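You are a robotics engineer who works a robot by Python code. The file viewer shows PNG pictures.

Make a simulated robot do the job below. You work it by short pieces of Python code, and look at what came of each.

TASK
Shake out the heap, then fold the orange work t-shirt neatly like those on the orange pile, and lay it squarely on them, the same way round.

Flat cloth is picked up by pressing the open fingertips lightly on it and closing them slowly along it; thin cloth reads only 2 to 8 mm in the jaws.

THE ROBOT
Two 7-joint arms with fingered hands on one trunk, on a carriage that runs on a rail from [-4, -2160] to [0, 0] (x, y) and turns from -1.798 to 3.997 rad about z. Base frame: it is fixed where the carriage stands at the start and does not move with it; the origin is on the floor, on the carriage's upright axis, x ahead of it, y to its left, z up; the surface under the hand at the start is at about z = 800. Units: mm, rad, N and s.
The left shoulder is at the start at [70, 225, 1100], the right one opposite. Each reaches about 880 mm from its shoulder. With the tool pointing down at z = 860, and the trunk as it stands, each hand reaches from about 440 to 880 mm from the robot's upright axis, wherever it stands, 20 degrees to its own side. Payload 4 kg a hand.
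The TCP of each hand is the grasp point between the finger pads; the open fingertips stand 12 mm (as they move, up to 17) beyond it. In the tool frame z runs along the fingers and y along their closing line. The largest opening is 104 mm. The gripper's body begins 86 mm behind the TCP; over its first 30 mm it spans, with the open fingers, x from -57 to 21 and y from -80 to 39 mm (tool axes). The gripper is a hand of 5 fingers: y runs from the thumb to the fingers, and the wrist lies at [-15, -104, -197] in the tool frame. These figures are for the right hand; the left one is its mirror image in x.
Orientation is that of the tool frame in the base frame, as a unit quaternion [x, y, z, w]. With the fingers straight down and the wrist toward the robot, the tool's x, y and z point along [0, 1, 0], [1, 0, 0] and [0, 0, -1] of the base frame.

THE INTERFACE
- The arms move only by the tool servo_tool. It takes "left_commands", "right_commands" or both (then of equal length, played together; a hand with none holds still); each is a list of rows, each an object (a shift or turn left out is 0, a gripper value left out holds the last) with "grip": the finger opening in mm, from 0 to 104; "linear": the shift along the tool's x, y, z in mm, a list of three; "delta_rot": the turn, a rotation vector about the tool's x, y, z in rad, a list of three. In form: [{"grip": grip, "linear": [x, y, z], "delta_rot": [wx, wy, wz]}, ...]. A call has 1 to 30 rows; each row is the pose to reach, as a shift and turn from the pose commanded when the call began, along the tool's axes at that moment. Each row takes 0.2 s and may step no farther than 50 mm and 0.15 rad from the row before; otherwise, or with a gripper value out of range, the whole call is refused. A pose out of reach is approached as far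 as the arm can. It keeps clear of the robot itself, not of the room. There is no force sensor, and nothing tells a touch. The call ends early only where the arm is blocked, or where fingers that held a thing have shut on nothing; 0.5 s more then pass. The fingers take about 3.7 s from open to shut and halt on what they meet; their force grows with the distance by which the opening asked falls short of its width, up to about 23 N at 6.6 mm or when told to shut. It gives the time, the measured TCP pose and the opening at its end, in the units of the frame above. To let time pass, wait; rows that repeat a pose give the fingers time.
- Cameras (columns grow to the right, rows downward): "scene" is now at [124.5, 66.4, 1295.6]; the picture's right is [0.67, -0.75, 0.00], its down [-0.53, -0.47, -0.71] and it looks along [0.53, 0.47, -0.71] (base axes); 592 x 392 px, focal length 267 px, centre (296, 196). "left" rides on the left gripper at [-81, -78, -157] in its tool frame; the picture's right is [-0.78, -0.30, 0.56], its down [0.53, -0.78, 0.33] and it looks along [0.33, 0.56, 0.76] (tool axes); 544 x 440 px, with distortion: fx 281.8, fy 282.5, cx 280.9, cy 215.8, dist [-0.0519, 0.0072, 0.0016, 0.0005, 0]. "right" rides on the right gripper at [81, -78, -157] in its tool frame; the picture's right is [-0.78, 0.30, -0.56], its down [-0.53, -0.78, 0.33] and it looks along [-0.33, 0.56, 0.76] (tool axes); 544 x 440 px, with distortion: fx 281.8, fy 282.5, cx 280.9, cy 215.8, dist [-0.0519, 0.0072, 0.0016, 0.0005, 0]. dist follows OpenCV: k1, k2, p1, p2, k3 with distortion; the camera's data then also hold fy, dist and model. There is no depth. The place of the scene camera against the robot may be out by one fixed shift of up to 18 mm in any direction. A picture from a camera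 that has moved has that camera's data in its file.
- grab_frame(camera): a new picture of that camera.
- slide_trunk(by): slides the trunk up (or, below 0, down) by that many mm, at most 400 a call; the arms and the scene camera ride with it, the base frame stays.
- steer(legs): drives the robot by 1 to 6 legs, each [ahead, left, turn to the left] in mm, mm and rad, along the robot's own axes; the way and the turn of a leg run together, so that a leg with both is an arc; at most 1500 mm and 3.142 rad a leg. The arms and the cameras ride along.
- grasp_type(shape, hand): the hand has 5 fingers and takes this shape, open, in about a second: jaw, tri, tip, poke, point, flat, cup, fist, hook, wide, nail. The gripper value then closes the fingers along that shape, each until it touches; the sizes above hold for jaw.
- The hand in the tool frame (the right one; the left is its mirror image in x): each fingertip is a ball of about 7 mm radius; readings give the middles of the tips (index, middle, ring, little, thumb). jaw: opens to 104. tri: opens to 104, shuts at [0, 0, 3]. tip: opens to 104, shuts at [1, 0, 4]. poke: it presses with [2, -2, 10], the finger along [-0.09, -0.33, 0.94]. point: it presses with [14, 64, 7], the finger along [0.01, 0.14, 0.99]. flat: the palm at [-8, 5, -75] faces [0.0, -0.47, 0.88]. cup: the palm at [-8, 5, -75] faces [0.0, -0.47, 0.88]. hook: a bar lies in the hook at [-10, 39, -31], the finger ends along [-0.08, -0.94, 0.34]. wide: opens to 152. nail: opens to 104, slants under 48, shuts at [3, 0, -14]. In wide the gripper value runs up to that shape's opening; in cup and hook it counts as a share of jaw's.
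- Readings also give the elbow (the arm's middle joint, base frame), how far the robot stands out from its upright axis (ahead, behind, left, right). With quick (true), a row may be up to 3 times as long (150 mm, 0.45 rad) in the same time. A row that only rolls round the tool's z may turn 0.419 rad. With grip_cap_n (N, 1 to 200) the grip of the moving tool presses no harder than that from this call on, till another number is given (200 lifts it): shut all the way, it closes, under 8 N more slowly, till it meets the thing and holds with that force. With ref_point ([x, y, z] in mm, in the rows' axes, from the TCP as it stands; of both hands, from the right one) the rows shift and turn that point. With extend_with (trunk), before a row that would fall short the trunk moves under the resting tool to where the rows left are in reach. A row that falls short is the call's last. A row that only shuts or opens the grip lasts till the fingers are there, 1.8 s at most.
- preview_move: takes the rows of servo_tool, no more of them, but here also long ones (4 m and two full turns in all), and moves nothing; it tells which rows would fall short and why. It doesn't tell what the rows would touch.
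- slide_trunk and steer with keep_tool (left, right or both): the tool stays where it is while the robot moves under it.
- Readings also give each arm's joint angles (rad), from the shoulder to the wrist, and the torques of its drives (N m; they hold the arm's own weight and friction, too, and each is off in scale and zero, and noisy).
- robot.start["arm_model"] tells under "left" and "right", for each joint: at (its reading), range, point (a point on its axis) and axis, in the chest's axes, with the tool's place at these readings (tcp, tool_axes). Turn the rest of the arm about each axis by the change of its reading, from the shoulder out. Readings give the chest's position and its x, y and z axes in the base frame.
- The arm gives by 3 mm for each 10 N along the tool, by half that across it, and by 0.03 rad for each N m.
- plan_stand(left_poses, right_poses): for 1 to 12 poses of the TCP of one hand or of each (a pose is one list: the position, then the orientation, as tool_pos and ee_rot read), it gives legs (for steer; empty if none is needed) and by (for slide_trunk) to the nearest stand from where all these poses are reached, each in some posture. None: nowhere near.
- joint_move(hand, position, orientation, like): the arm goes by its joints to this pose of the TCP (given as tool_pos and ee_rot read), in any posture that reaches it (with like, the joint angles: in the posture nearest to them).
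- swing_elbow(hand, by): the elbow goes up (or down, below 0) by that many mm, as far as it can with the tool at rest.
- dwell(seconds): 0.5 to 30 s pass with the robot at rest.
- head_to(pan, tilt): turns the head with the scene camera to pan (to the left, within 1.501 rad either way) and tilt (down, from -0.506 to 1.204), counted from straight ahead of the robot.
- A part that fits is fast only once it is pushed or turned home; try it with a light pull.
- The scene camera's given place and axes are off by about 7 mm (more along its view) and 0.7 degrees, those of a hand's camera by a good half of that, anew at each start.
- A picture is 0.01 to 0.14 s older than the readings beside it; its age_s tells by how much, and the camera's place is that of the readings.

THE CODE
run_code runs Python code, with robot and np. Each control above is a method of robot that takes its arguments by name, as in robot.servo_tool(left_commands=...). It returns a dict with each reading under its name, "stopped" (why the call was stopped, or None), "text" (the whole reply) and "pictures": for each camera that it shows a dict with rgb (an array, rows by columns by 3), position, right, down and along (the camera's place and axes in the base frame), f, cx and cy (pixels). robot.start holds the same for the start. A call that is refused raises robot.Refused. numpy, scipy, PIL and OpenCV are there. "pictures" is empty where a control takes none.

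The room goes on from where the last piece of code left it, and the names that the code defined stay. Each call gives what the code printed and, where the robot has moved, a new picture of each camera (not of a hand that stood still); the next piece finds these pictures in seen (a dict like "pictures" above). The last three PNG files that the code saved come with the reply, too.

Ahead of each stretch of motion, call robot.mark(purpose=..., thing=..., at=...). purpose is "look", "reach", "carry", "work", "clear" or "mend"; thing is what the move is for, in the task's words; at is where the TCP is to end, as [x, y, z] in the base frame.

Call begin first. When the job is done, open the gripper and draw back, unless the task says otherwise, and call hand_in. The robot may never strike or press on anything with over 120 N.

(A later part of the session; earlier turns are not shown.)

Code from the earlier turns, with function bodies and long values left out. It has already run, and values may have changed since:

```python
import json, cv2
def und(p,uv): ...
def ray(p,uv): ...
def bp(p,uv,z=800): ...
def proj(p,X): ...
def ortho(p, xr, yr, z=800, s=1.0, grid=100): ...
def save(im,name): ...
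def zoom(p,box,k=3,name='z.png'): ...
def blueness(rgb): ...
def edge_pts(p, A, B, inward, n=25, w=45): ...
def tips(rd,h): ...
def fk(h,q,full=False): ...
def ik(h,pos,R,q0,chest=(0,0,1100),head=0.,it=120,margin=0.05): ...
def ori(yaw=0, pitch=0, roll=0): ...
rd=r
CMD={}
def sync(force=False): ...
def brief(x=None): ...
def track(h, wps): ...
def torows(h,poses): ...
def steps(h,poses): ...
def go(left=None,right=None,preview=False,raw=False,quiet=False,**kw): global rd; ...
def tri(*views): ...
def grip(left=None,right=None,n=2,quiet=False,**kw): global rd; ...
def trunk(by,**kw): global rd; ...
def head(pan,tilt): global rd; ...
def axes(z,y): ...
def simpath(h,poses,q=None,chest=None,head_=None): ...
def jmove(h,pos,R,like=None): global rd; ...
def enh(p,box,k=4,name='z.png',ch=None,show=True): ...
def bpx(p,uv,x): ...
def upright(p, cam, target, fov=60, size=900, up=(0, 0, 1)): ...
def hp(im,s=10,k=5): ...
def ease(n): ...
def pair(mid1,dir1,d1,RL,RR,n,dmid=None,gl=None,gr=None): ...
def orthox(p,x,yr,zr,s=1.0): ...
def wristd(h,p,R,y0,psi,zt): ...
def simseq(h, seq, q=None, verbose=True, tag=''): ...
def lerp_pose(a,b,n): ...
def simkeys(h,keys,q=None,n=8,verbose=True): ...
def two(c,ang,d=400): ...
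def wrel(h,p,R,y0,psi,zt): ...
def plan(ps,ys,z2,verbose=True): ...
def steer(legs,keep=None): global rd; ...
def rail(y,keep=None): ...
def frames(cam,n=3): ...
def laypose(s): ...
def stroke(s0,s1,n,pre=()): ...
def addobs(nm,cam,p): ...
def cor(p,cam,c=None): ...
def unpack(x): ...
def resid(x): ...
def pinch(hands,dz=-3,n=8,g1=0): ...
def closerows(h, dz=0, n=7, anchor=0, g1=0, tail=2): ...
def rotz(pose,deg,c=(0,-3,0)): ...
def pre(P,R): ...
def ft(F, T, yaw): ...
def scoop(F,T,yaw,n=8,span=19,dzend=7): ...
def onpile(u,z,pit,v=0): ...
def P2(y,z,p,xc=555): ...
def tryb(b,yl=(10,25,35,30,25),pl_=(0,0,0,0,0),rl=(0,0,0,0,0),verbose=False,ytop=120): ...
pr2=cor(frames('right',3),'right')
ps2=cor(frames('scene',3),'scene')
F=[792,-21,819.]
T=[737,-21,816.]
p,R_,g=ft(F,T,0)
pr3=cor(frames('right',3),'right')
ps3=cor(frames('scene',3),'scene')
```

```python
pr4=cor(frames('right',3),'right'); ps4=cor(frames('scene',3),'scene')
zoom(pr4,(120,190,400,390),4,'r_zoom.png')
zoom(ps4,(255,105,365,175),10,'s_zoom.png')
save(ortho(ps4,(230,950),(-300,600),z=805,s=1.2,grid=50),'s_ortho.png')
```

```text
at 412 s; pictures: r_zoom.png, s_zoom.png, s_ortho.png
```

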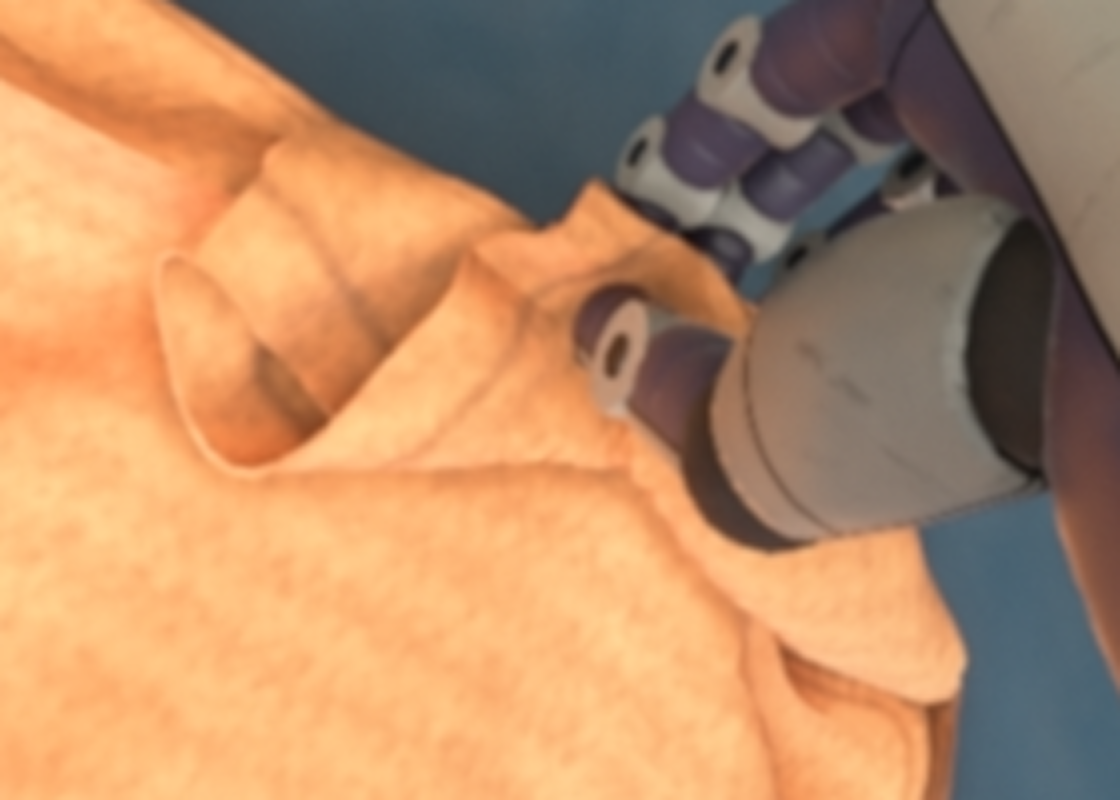

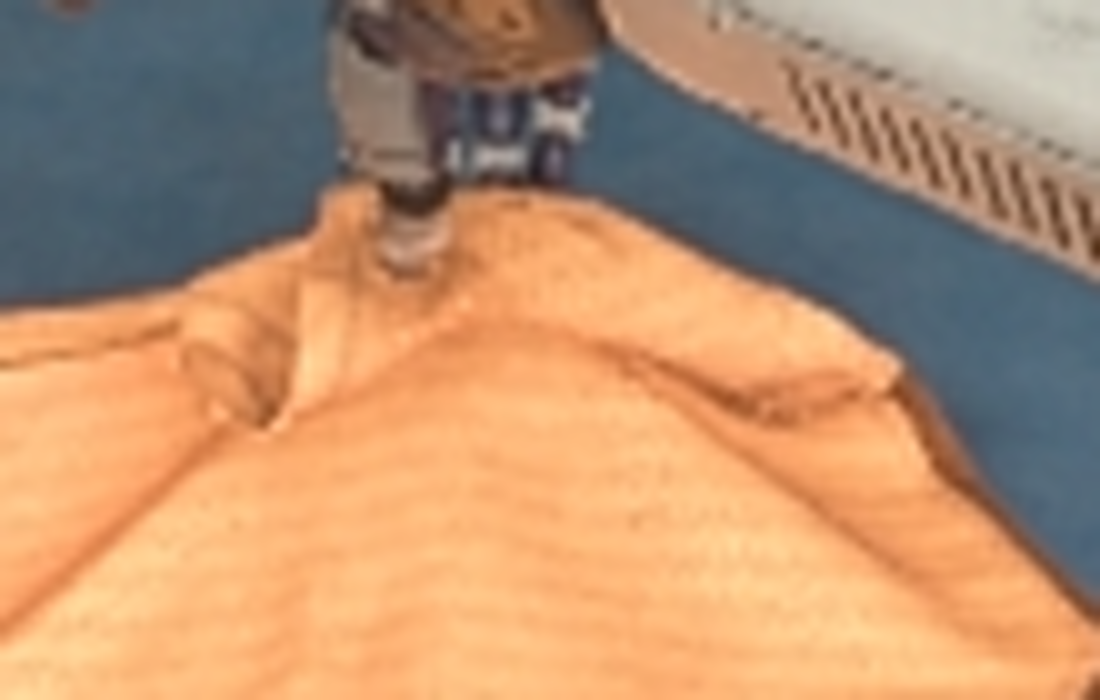

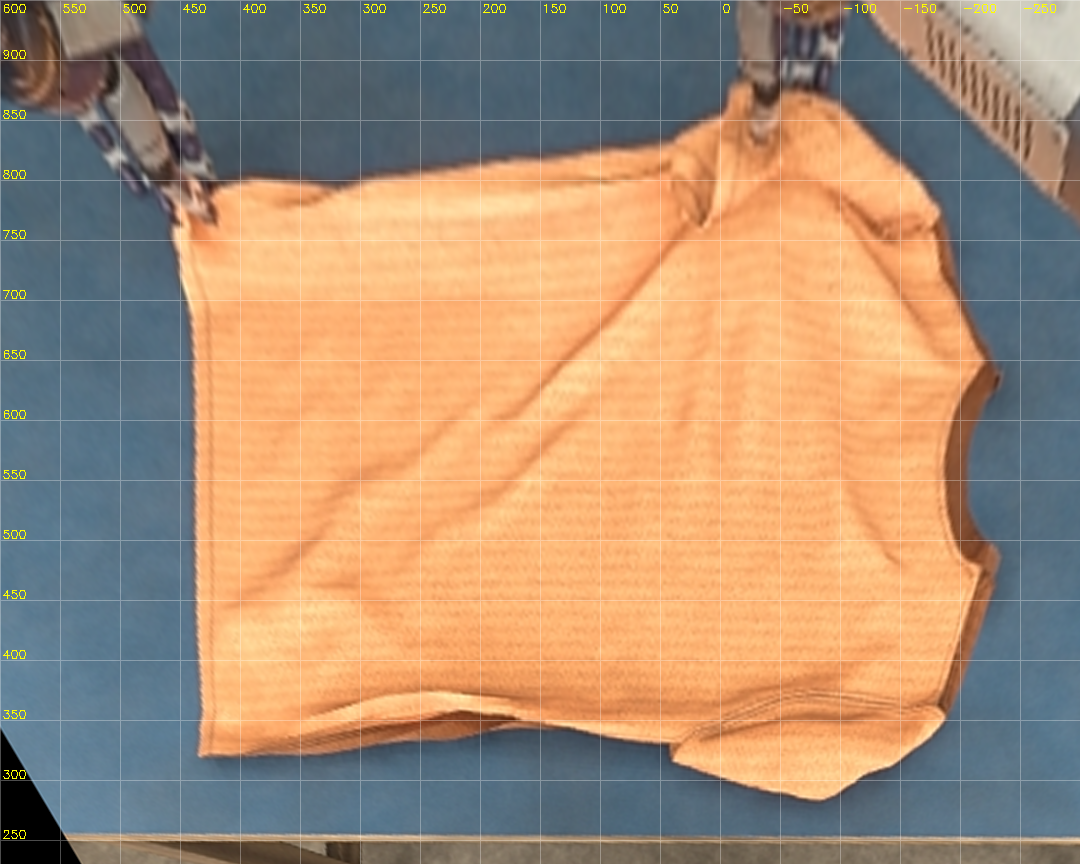

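```python
go(right=[(3,np.array([764,-20,826.]),ori(0,0),None)],quiet=True)
grip(right=32,n=1)
pr5=cor(frames('right',3),'right'); ps5=cor(frames('scene',3),'scene')
zoom(pr5,(120,190,400,390),4,'r_zoom.png')
zoom(ps5,(255,105,365,175),10,'s_zoom.png')
```

```text
t 414.3 stopped None base [1.6, 1.7, 0.001] chest [-0.3, -0.1, 1164.0] head [-0.082, 0.901]
left [737.4, 405.9, 837.4] z [-0.03 -0.   -1.  ] y [ 1.    0.07 -0.03] open 6.0 q [1.147, 0.709, -1.086, 0.89, 1.07, -0.92, 0.23] elb [319.0, 433.0, 1061.0] err [-0.6 -0.1 -0.6] 0.003
right [763.1, -19.5, 825.3] z [ 0.  0. -1.] y [ 1. -0.  0.] open 34.0 q [1.262, 0.023, -1.358, 0.691, 0.759, -0.97, 0.822] elb [395.0, -213.0, 1064.0] err [-0.9  0.5 -0.7] 0.004
at 414 s; pictures: scene, right, r_zoom.png, s_zoom.png
```

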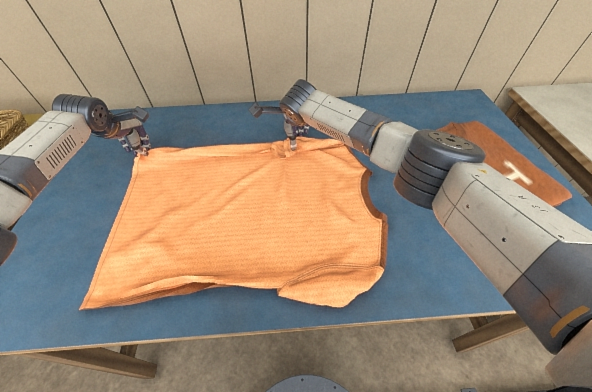

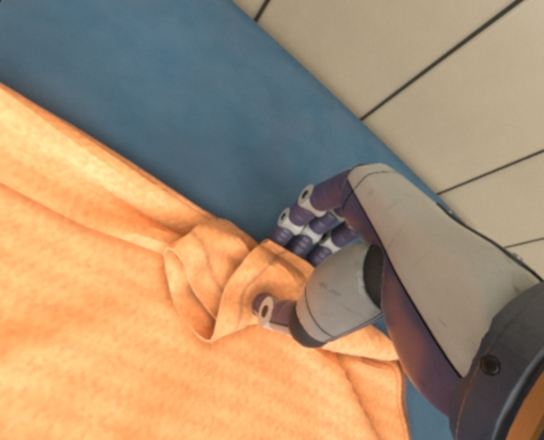

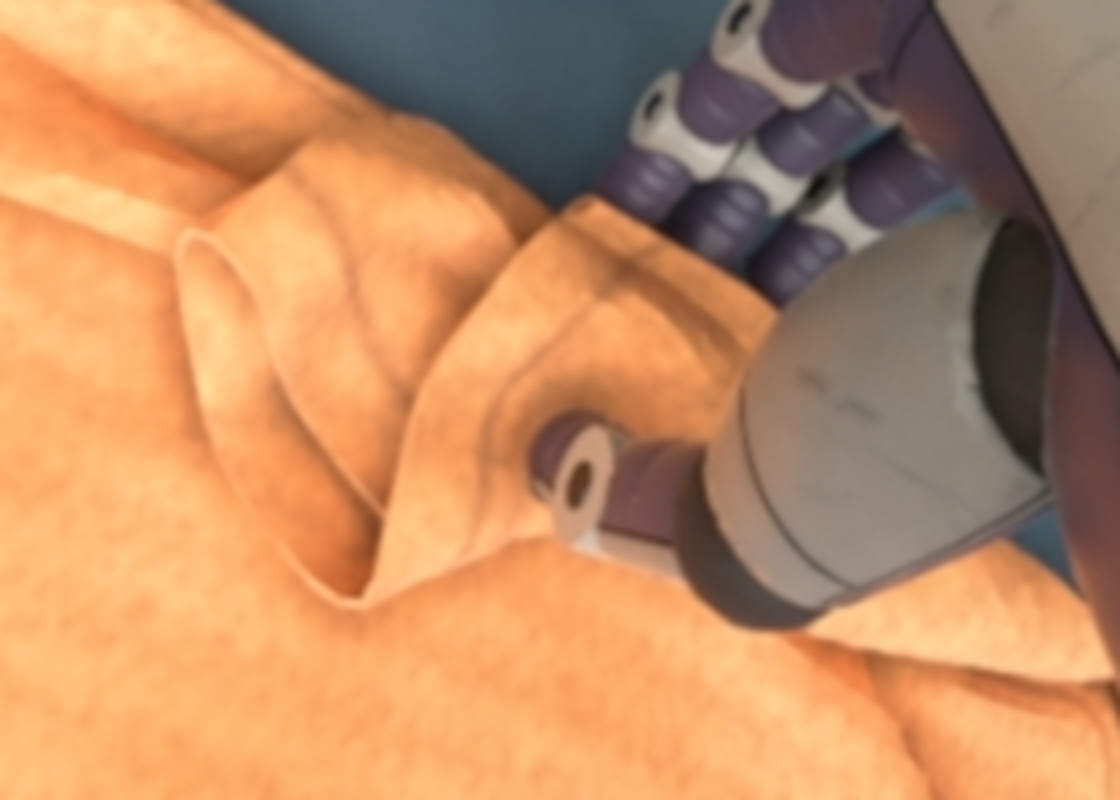

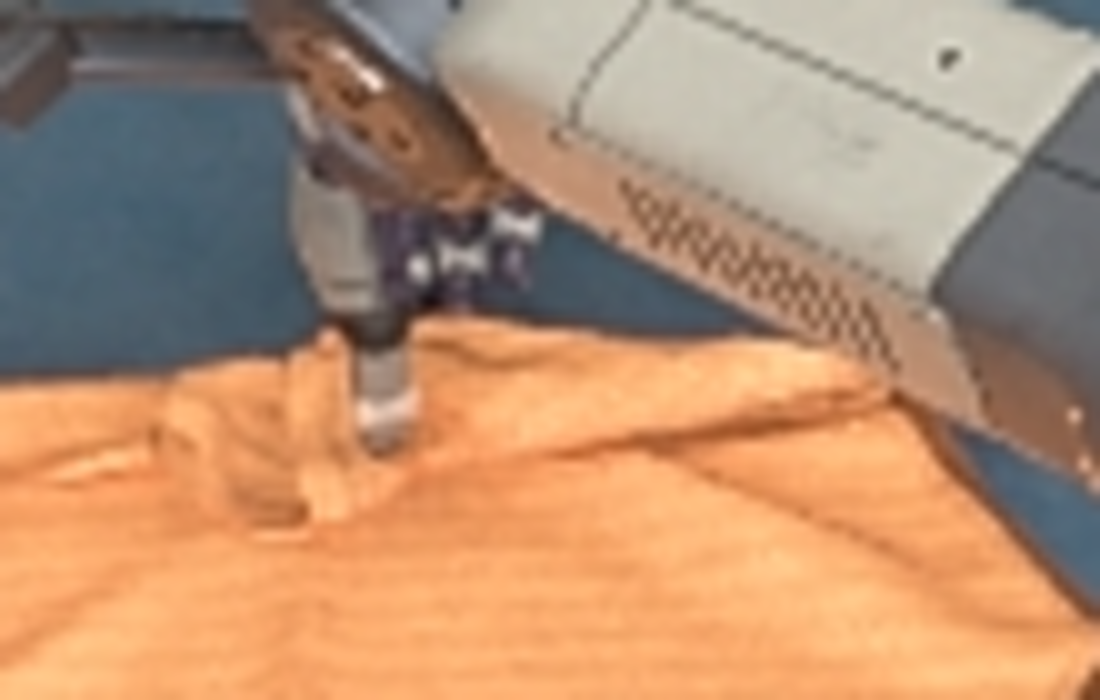

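```python
print(tri((ps5,(288,138)),(pr5,(266,240))), tri((ps5,(286,158)),(pr5,(209,341))))
go(right=closerows('right',dz=1,n=6,anchor=0.5),raw=True)
print(rd['right_fingertips'])
go(right=[(3,np.array([774,-30,872.]),ori(4,4),None)])
print(rd['right_fingertips'])
```

```text
(array([775.9,  -6.4, 826.8]), [1.3, 1.3]) (array([705. ,   1.6, 814.3]), [1.7, 1.7])
t 416.9 stopped None base [1.6, 1.7, 0.001] chest [-0.3, -0.1, 1164.0] head [-0.082, 0.901]
left [737.4, 405.9, 837.4] z [-0.03 -0.   -1.  ] y [ 1.    0.07 -0.03] open 6.0 q [1.147, 0.709, -1.086, 0.89, 1.07, -0.92, 0.23] elb [319.0, 433.0, 1061.0] err [-0.6 -0.1 -0.6] 0.003
right [771.0, -19.2, 825.9] z [ 0.  0. -1.] y [1. 0. 0.] open 6.9 q [1.271, -0.014, -1.346, 0.607, 0.777, -0.942, 0.777] elb [396.0, -201.0, 1068.0] err [ 0.   0.8 -1.1] 0.005
[[6.7, 11.8, 4.0], [-11.4, 11.6, 4.3], [-27.6, 6.3, 0.6], [-43.4, 8.0, -11.2], [1.9, -3.9, 0.1]]
t 418.2 stopped None base [1.6, 1.7, 0.001] chest [-0.1, 0.0, 1165.0] head [-0.082, 0.901]
left [737.5, 406.2, 837.6] z [-0.03 -0.   -1.  ] y [ 1.    0.07 -0.03] open 6.0 q [1.145, 0.707, -1.086, 0.89, 1.072, -0.918, 0.23] elb [319.0, 432.0, 1062.0] err [-0.5  0.2 -0.4] 0.002
right [773.6, -29.6, 871.0] z [ 0.06  0.01 -1.  ] y [1.   0.07 0.07] open 3.5 q [1.309, 0.108, -1.354, 0.822, 0.778, -0.97, 0.782] elb [399.0, -243.0, 1081.0] err [-0.4  0.4 -1. ] 0.006
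[[6.1, 13.1, 3.8], [-11.5, 10.5, 4.1], [-28.0, 4.1, -0.2], [-42.9, 4.9, -12.2], [2.9, -3.7, 1.4]]
at 418 s; pictures: scene, right
```

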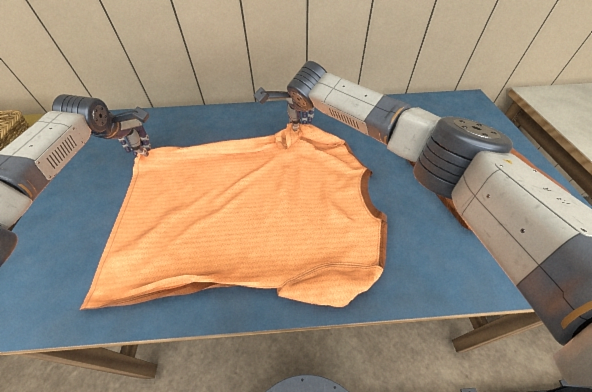

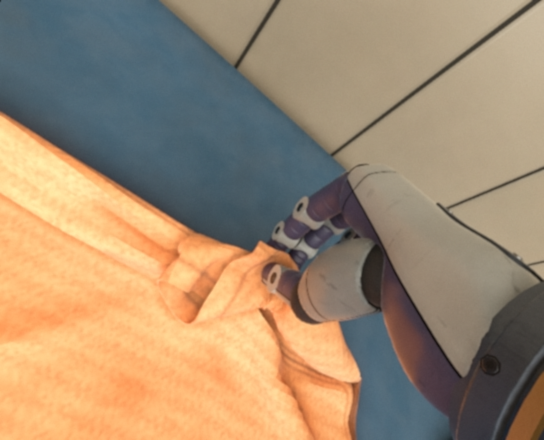

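```python
pr6=cor(frames('right',5),'right'); ps6=cor(frames('scene',5),'scene')
def enh(p,box,k,name):
    im=p['rgb'][box[1]:box[3],box[0]:box[2]].astype(np.float32)
    im=cv2.resize(im,None,fx=k,fy=k,interpolation=cv2.INTER_CUBIC)
    bl=cv2.GaussianBlur(im,(0,0),k*8); out=np.clip(0.75*im+1.6*(im-bl),0,255).astype(np.uint8); save(out,name)
enh(pr6,(120,190,400,420),4,'r_zoom.png')
enh(ps6,(255,105,375,185),9,'s_zoom.png')
save(ortho(ps6,(230,950),(-300,600),z=805,s=1.2,grid=50),'s_ortho.png')
```

```text
at 419 s; pictures: r_zoom.png, s_zoom.png, s_ortho.png
```

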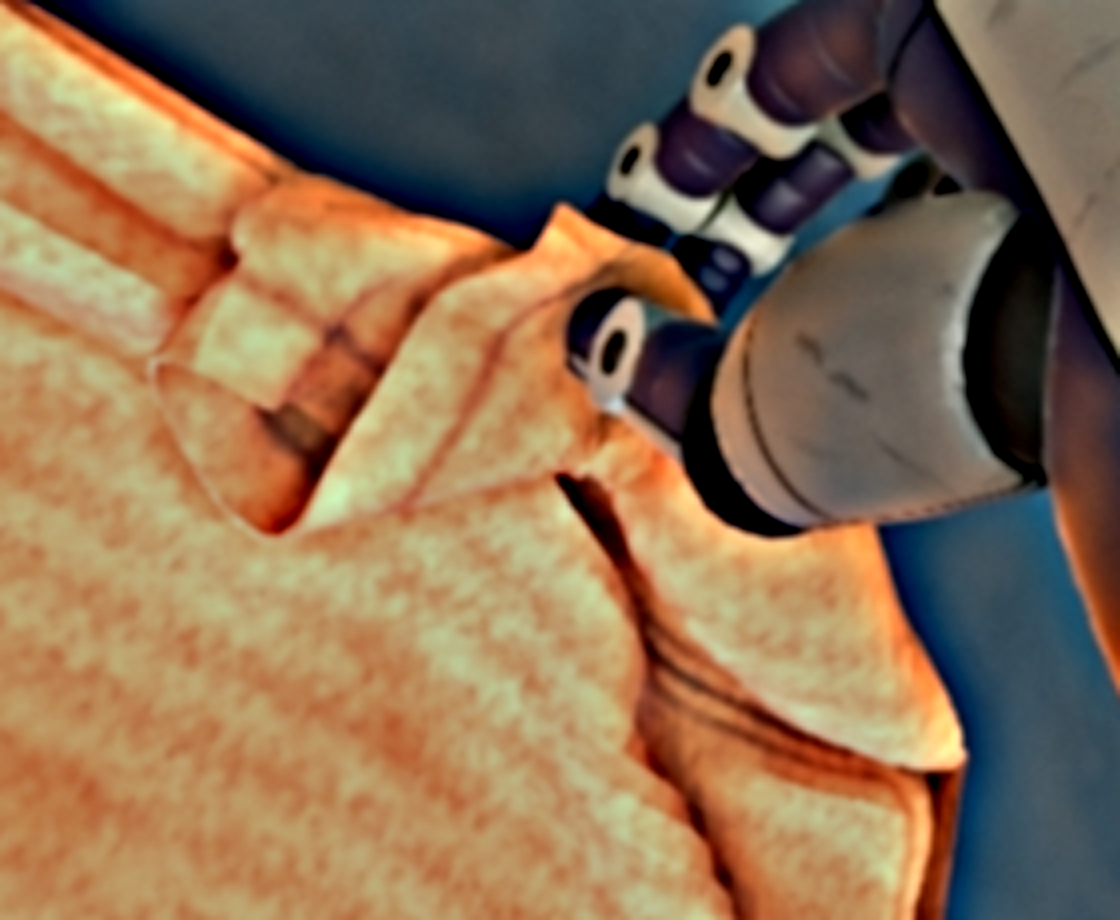

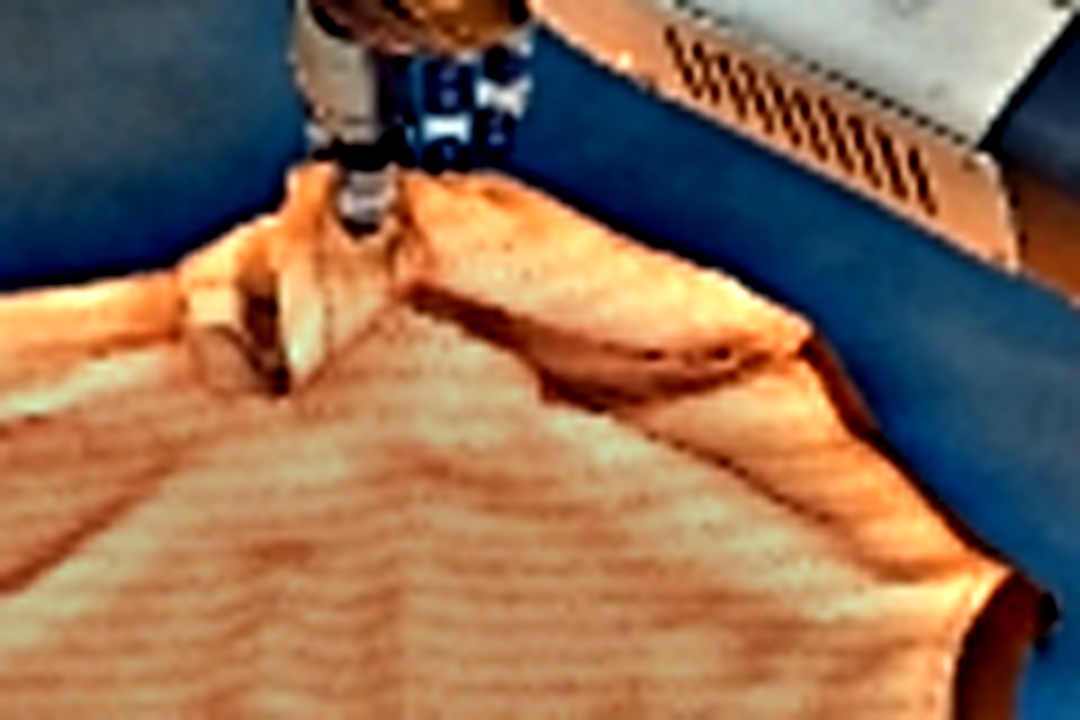

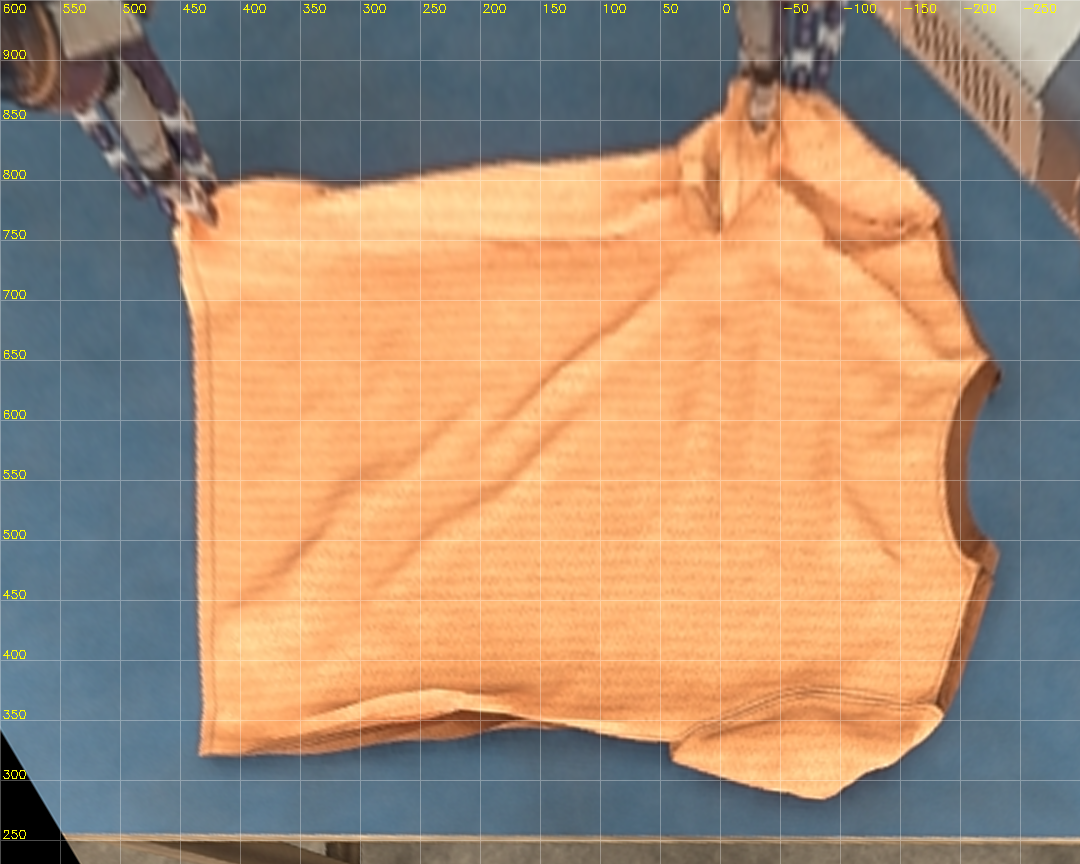

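```python
Rr=ori(0,8)
W=[(np.array([772,-24,852.]),ori(2,6),0.),(np.array([772,-22,834.]),Rr,0.),(np.array([772,-22,831.]),Rr,0.),(np.array([778,-22,831.]),Rr,12.),(np.array([786,-22,830.]),Rr,24.),(np.array([796,-22,828.]),Rr,34.),(np.array([806,-22,827.]),Rr,36.)]
x=go(right=W,raw=True,preview=True)
if 'every row is in reach' in x['text']:
    go(right=W,raw=True)
    pr7=cor(frames('right',3),'right'); ps7=cor(frames('scene',3),'scene')
    zoom(pr7,(120,190,400,420),4,'r_zoom.png')
    zoom(ps7,(255,105,375,185),9,'s_zoom.png')
```

```text
right max step [20.976  0.049]
every row is in reach
right fingertips at the last pose, as now bent (base frame): [[818.0, -16.0, 823.0], [816.0, -34.0, 824.0], [809.0, -50.0, 827.0], [809.0, -65.0, 839.0], [802.0, -20.0, 825.0]]
t 420.7 stopped None base [1.6, 1.7, 0.001] chest [-0.4, -0.1, 1165.0] head [-0.082, 0.901]
left [737.3, 406.0, 837.4] z [-0.03 -0.   -1.  ] y [ 1.    0.07 -0.03] open 5.8 q [1.145, 0.707, -1.086, 0.888, 1.07, -0.918, 0.23] elb [320.0, 432.0, 1062.0] err [-0.7  0.  -0.6] 0.003
right [805.7, -21.0, 826.2] z [ 0.14  0.   -0.99] y [0.99 0.   0.14] open 35.9 q [1.267, -0.086, -1.347, 0.435, 0.691, -0.754, 0.784] elb [393.0, -176.0, 1068.0] err [-0.3  1.  -0.8] 0.006
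at 421 s; pictures: scene, right, r_zoom.png, s_zoom.png
```

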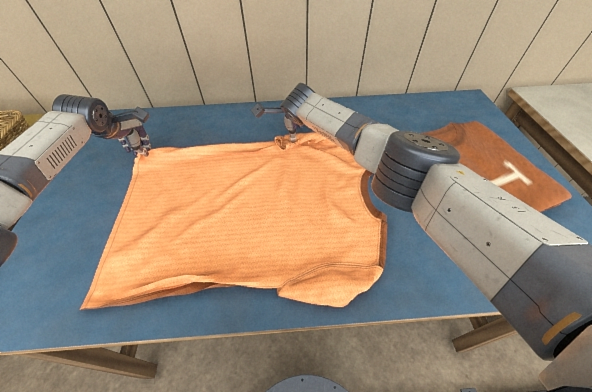

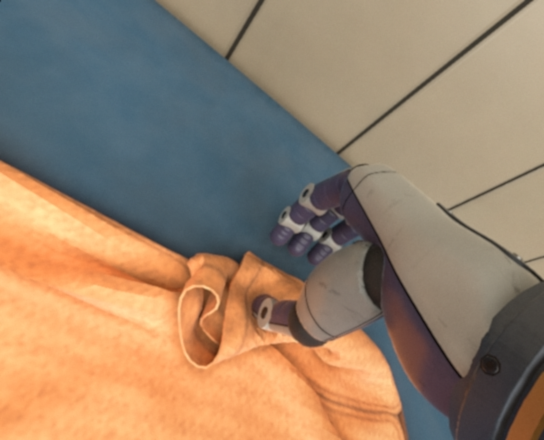

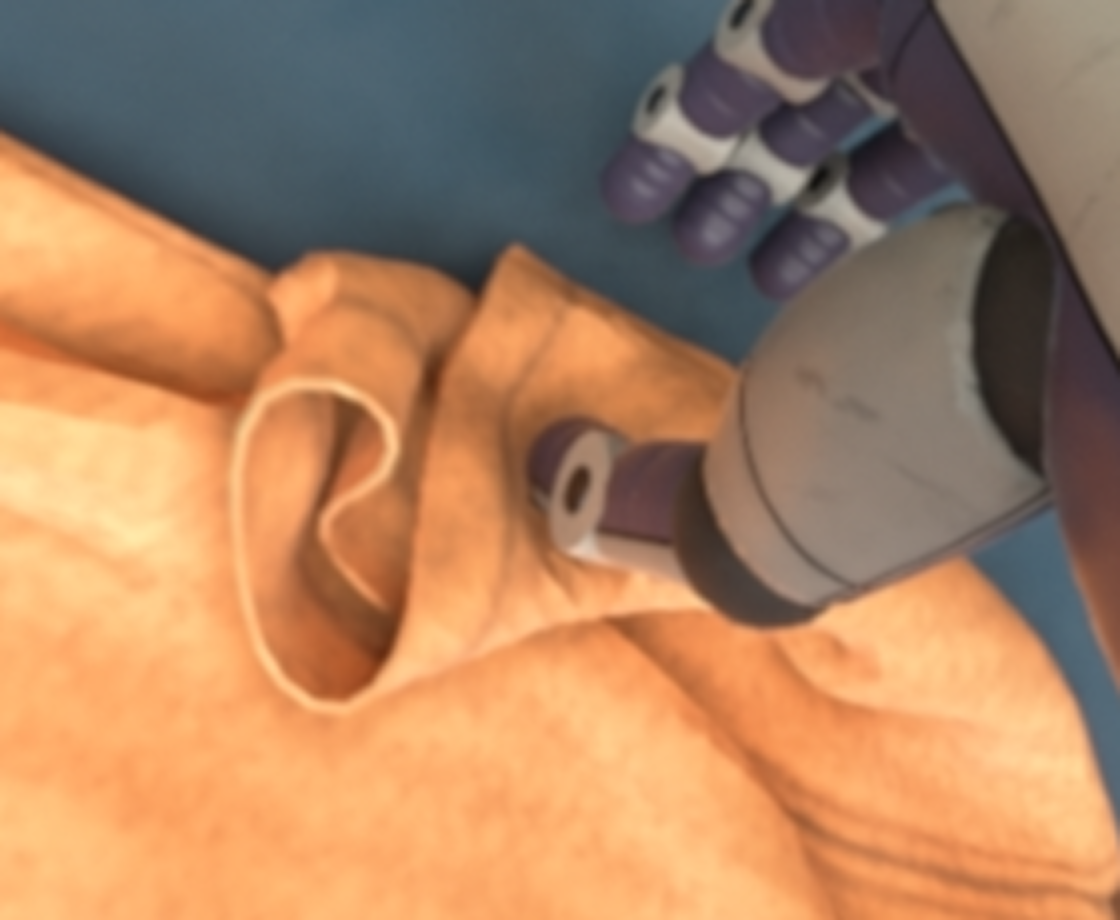

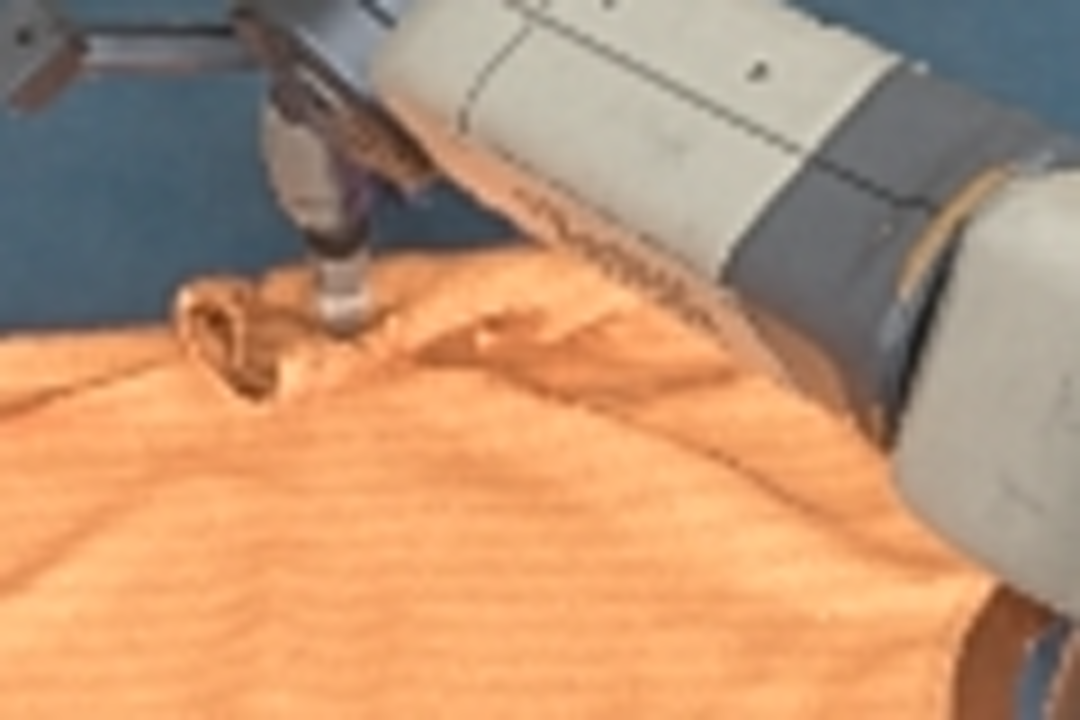

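```python
for z in (805,812,820,828): print(z,'corner',bp(pr7,(249,251),z)[0].round(0),'lower bulge',bp(pr7,(225,256),z)[0].round(0),'edge',bp(pr7,(303,281),z)[0].round(0))
print(tri((ps7,(285,135)),(pr7,(249,251))), tri((ps7,(276,137)),(pr7,(200,254))))
for b in [(0,0,1165),(0,0,1100),(0,5,1100),(0,7,1100),(0,7,1165),(0,9,1120)]:
    print(b)
    simseq('right',[(np.array([835,-21,813.]),ori(0,0),b)]*3); simseq('left',[(CMD['left'][0],CMD['left'][1],b)]*3)
```

```text
805 corner [819.  -8. 805.] lower bulge [805.   8. 805.] edge [822. -61. 805.]
812 corner [815.  -5. 812.] lower bulge [801.  10. 812.] edge [817. -56. 812.]
820 corner [809.  -2. 820.] lower bulge [796.  12. 820.] edge [811. -50. 820.]
828 corner [803.   1. 828.] lower bulge [791.  15. 828.] edge [806. -44. 828.]
(array([808.6,  -0.6, 817.4]), [2.5, 2.5]) (array([783.6,  29. , 829.5]), [0.0, 0.0])
(0, 0, 1165)
 right worst 55.1 margins [1.63 0.16 0.82 0.03 1.65 1.22 2.3 ] q [ 1.34 -0.09 -1.75  0.36  1.21 -0.74  0.71] elb [ 384. -126. 1078.]
 left worst 0.0 margins [1.82 1.11 1.48 0.85 1.79 1.09 2.77] q [ 1.15  0.7  -1.09  0.89  1.07 -0.92  0.23] elb [ 320.  432. 1062.]
(0, 0, 1100)
 right worst 41.5 margins [1.55 0.15 0.99 0.03 1.73 1.12 2.37] q [ 1.41 -0.1  -1.58  0.36  1.13 -0.85  0.63] elb [ 391. -123. 1049.]
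 left worst 0.2 margins [1.73 1.15 1.49 0.93 1.79 0.96 2.75] q [ 1.24  0.74 -1.08  0.97  1.08 -1.05  0.25] elb [ 321.  443. 1023.]
(0, 5, 1100)
 right worst 95.2 margins [1.53 0.19 1.21 0.03 1.84 1.15 2.5 ] q [ 1.41 -0.1  -1.35  0.2   1.01 -0.86  0.51] elb [ 406.  -99. 1060.]
 left worst 0.6 margins [1.68 0.98 1.47 0.8  1.79 0.97 2.81] q [ 1.28  0.58 -1.09  0.83  1.07 -1.03  0.19] elb [ 319.  426. 1026.]
(0, 7, 1100)
 right worst 3.9 margins [1.55 0.31 1.35 0.09 1.94 1.16 2.56] q [ 1.41 -0.1  -1.22  0.12  0.92 -0.85  0.45] elb [ 422. -123. 1054.]
 left worst 0.1 margins [1.66 0.91 1.47 0.73 1.79 0.98 2.84] q [ 1.3   0.51 -1.1   0.76  1.07 -1.02  0.16] elb [ 319.  416. 1028.]
(0, 7, 1165)
 right worst 135.5 margins [1.63 0.2  1.11 0.03 1.79 1.25 2.44] q [ 1.32 -0.05 -1.45  0.2   1.05 -0.75  0.56] elb [ 405.  -91. 1091.]
 left worst 0.1 margins [1.74 0.86 1.46 0.63 1.78 1.11 2.89] q [ 1.22  0.46 -1.11  0.66  1.08 -0.9   0.11] elb [ 320.  402. 1067.]
(0, 9, 1120)
 right worst 0.5 margins [1.61 0.42 1.33 0.25 1.98 1.13 2.46] q [ 1.36  0.02 -1.24  0.28  0.88 -0.88  0.54] elb [ 432. -145. 1054.]
 left worst 0.1 margins [1.67 0.82 1.46 0.63 1.78 1.03 2.89] q [ 1.3   0.42 -1.1   0.66  1.08 -0.97  0.11] elb [ 319.  403. 1043.]
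at 421 s; pictures: none, as the robot has not moved
```

```python
trunk(-45,keep_tool='both')
steer([[0,0,np.radians(11)]],keep='both')
W=[(np.array([814,-21,825.]),ori(0,8),36.),(np.array([822,-21,822.]),ori(0,7),36.),(np.array([829,-21,818.]),ori(0,5),36.),(np.array([834,-21,815.]),ori(0,2),36.)]
x=go(right=W,raw=True,preview=True)
if 'every row is in reach' in x['text']:
    go(right=W,raw=True)
    pr7=cor(frames('right',3),'right'); ps7=cor(frames('scene',3),'scene')
    zoom(pr7,(120,190,400,420),4,'r_zoom.png')
```

```text
t 422.5 stopped None base [1.6, 1.7, 0.001] chest [-0.5, -0.1, 1121.7] head [-0.082, 0.901]
left [737.7, 406.2, 838.4] z [-0.03 -0.   -1.  ] y [ 1.    0.07 -0.03] open 5.8 q [1.203, 0.735, -1.072, 0.944, 1.072, -1.005, 0.243] elb [320.0, 440.0, 1035.0] err [0. 0. 0.] 0.0
right [805.8, -21.9, 826.6] z [ 0.14  0.   -0.99] y [0.99 0.   0.14] open 36.6 q [1.321, -0.021, -1.353, 0.581, 0.71, -0.86, 0.81] elb [400.0, -199.0, 1042.0] err [0. 0. 0.] 0.0
t 425.1 stopped None base [-2.2, -0.7, 0.196] chest [-0.3, -0.1, 1119.9] head [-0.082, 0.901]
left [736.8, 406.9, 837.2] z [-0.04 -0.   -1.  ] y [ 1.    0.07 -0.04] open 5.8 q [1.311, 0.335, -1.065, 0.565, 1.059, -0.969, 0.051] elb [319.0, 389.0, 1045.0] err [0. 0. 0.] 0.0
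right [805.6, -20.8, 826.0] z [ 0.14  0.   -0.99] y [0.99 0.   0.14] open 36.6 q [1.276, 0.37, -1.344, 0.993, 0.642, -1.005, 0.997] elb [437.0, -251.0, 1030.0] err [0. 0. 0.] 0.0
right max step [8.544 0.052]
every row is in reach
right fingertips at the last pose, as now bent (base frame): [[859.0, -15.0, 812.0], [860.0, -32.0, 812.0], [859.0, -48.0, 816.0], [861.0, -63.0, 828.0], [808.0, -21.0, 811.0]]
t 426.4 stopped None base [-2.2, -0.7, 0.196] chest [-1.0, -0.1, 1120.0] head [-0.082, 0.901]
left [736.3, 407.1, 837.7] z [-0.04 -0.   -1.  ] y [ 1.    0.07 -0.04] open 5.8 q [1.311, 0.335, -1.065, 0.565, 1.061, -0.969, 0.051] elb [319.0, 389.0, 1045.0] err [-0.5  0.2  0.5] 0.0
right [833.8, -20.6, 816.9] z [ 0.03  0.   -1.  ] y [ 1.   -0.    0.03] open 37.3 q [1.323, 0.183, -1.285, 0.564, 0.82, -0.934, 0.709] elb [443.0, -187.0, 1043.0] err [-0.2  0.4  1.9] 0.006
at 427 s; pictures: scene, right, r_zoom.png
```

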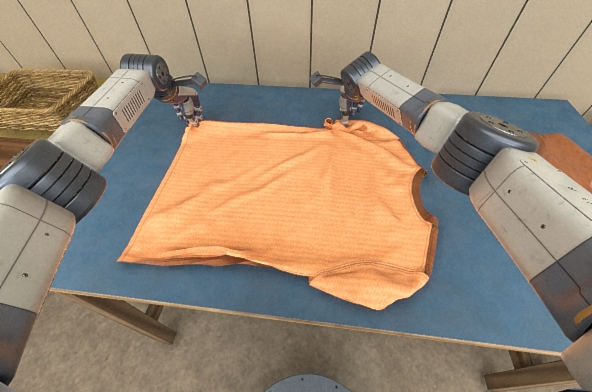

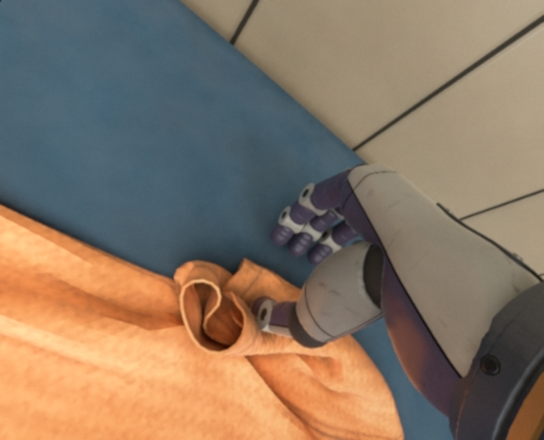

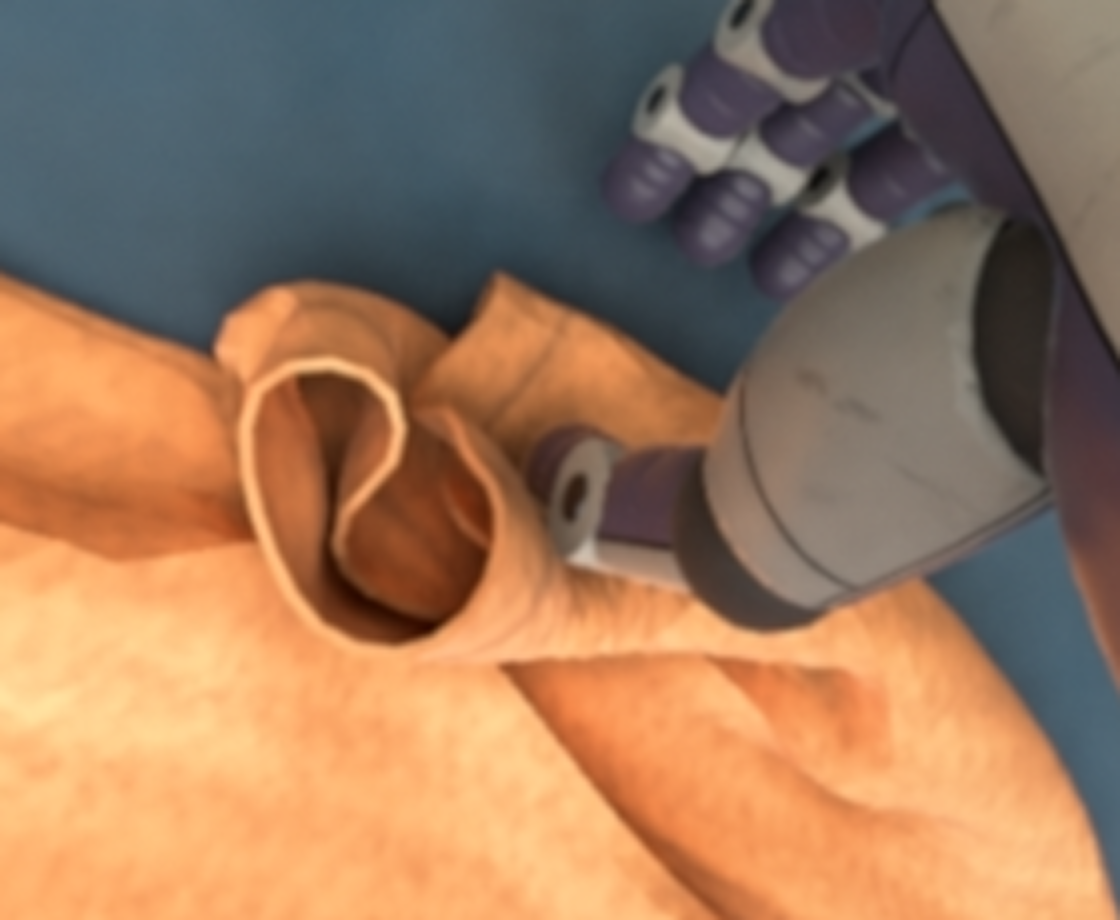

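```python
save(ortho(ps7,(230,950),(-300,600),z=805,s=1.2,grid=50),'s_ortho.png')
zoom(ps7,(305,95,425,175),9,'s_zoom.png')
save(ortho(pr7,(720,880),(-130,70),z=810,s=5,grid=20),'r_ortho.png')
print(rd['right_fingertips'])
```

```text
[[5.8, 25.5, 4.7], [-11.1, 25.8, 2.8], [-27.0, 25.0, 0.0], [-42.2, 27.9, -11.6], [-0.6, -27.8, 3.0]]
at 427 s; pictures: s_ortho.png, s_zoom.png, r_ortho.png
```

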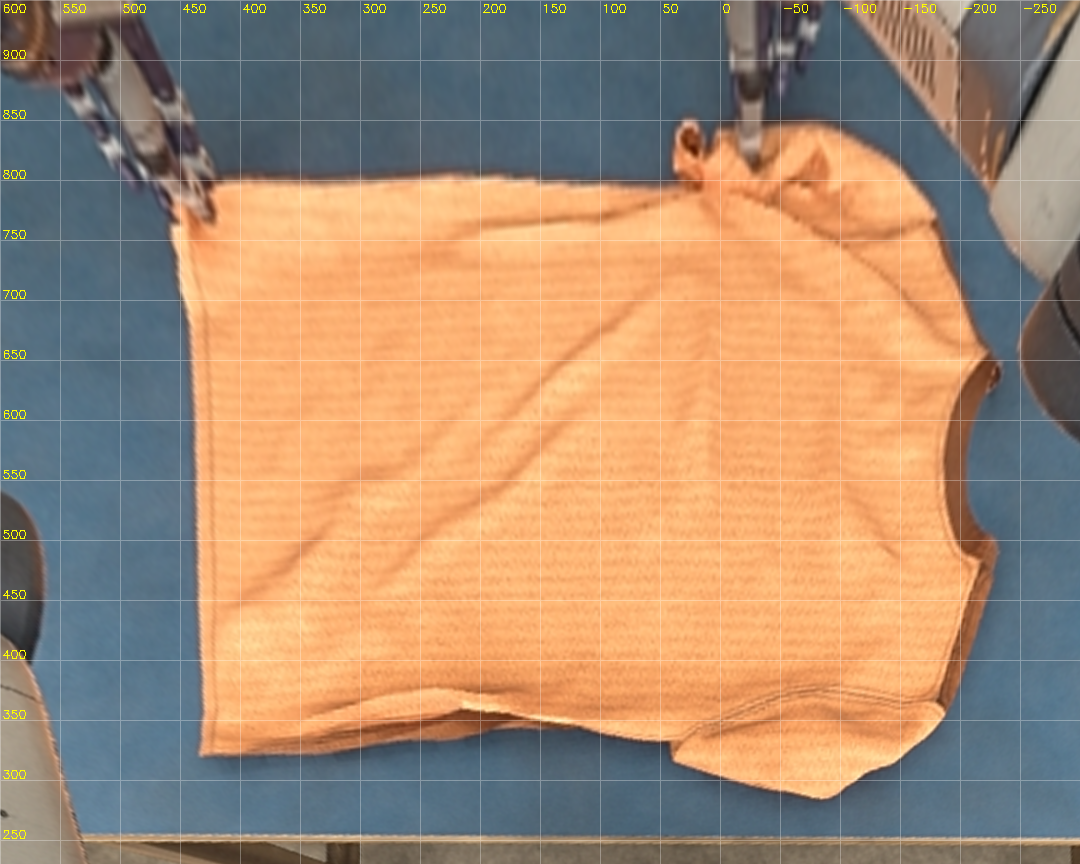

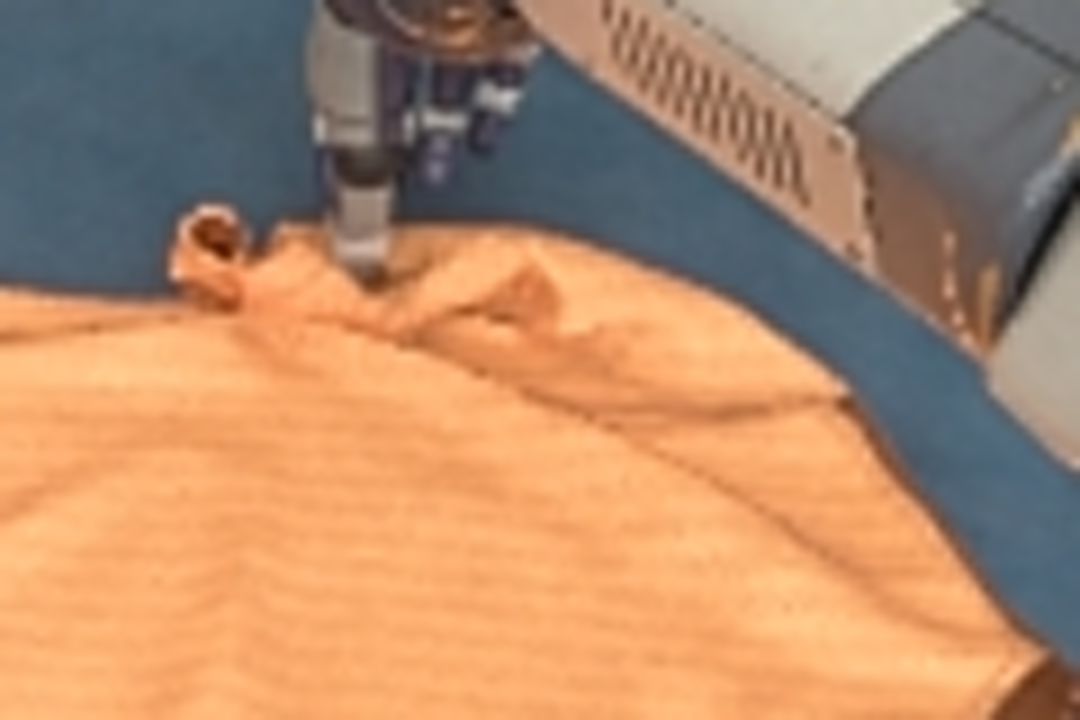

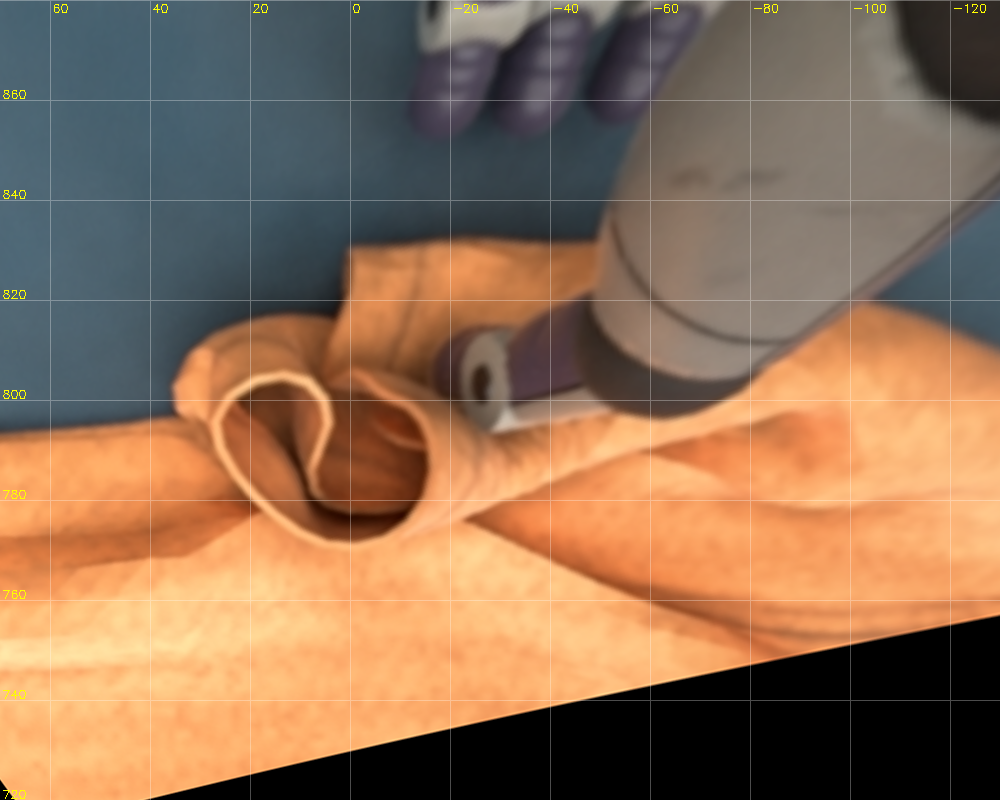

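```python
F=[861,-21,807.5];T=[811,-21,812.]
p,R_,g=ft(F,T,0)
W=[(p,R_,g)]+scoop(F,T,0,n=7,dzend=2.5)
x=go(right=W,raw=True,preview=True)
if 'every row is in reach' in x['text']:
    go(right=W,raw=True); print(rd['right_fingertips'])
    go(right=[(4,np.array([820,-42,895.]),ori(6,5),None)]); print(rd['right_fingertips'])
```

```text
right max step [2.91  0.125]
every row is in reach
right fingertips at the last pose, as now bent (base frame): [[845.0, -15.0, 805.0], [846.0, -32.0, 806.0], [845.0, -48.0, 809.0], [850.0, -63.0, 821.0], [793.0, -21.0, 813.0]]
t 430.0 stopped None base [-2.2, -0.7, 0.196] chest [-0.8, -0.2, 1120.6] head [-0.082, 0.901]
left [736.5, 406.8, 837.7] z [-0.04 -0.   -1.  ] y [ 1.    0.07 -0.04] open 5.8 q [1.309, 0.333, -1.058, 0.564, 1.054, -0.97, 0.049] elb [320.0, 388.0, 1045.0] err [-0.3 -0.1  0.5] 0.0
right [820.9, -21.4, 813.5] z [-0.13  0.   -0.99] y [ 0.99  0.   -0.13] open 6.4 q [1.365, -0.023, -0.695, 0.15, 0.497, -0.991, 0.372] elb [437.0, -123.0, 1066.0] err [-0.1 -0.4  1.3] 0.005
[[7.8, 9.9, 3.2], [-10.8, 9.4, 2.1], [-26.8, 5.5, -0.2], [-43.0, 6.8, -12.4], [2.8, -3.6, -0.1]]
t 431.4 stopped None base [-2.2, -0.7, 0.196] chest [-0.3, -0.2, 1120.6] head [-0.082, 0.901]
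left [736.7, 407.0, 837.3] z [-0.04 -0.   -1.  ] y [ 1.    0.07 -0.04] open 5.8 q [1.309, 0.333, -1.058, 0.564, 1.054, -0.97, 0.049] elb [319.0, 388.0, 1045.0] err [-0.1  0.1  0.1] 0.0
right [820.1, -42.4, 895.3] z [ 0.08  0.01 -1.  ] y [0.99 0.1  0.08] open 5.3 q [1.164, 0.264, -0.693, 0.939, 0.449, -1.206, 0.473] elb [431.0, -223.0, 1004.0] err [ 0.1 -0.4  0.3] 0.005
[[7.8, 9.9, 3.2], [-11.0, 8.1, 3.0], [-27.2, 4.4, -0.5], [-42.8, 5.9, -11.6], [2.9, -3.0, 0.2]]
at 431 s; pictures: scene, right
```

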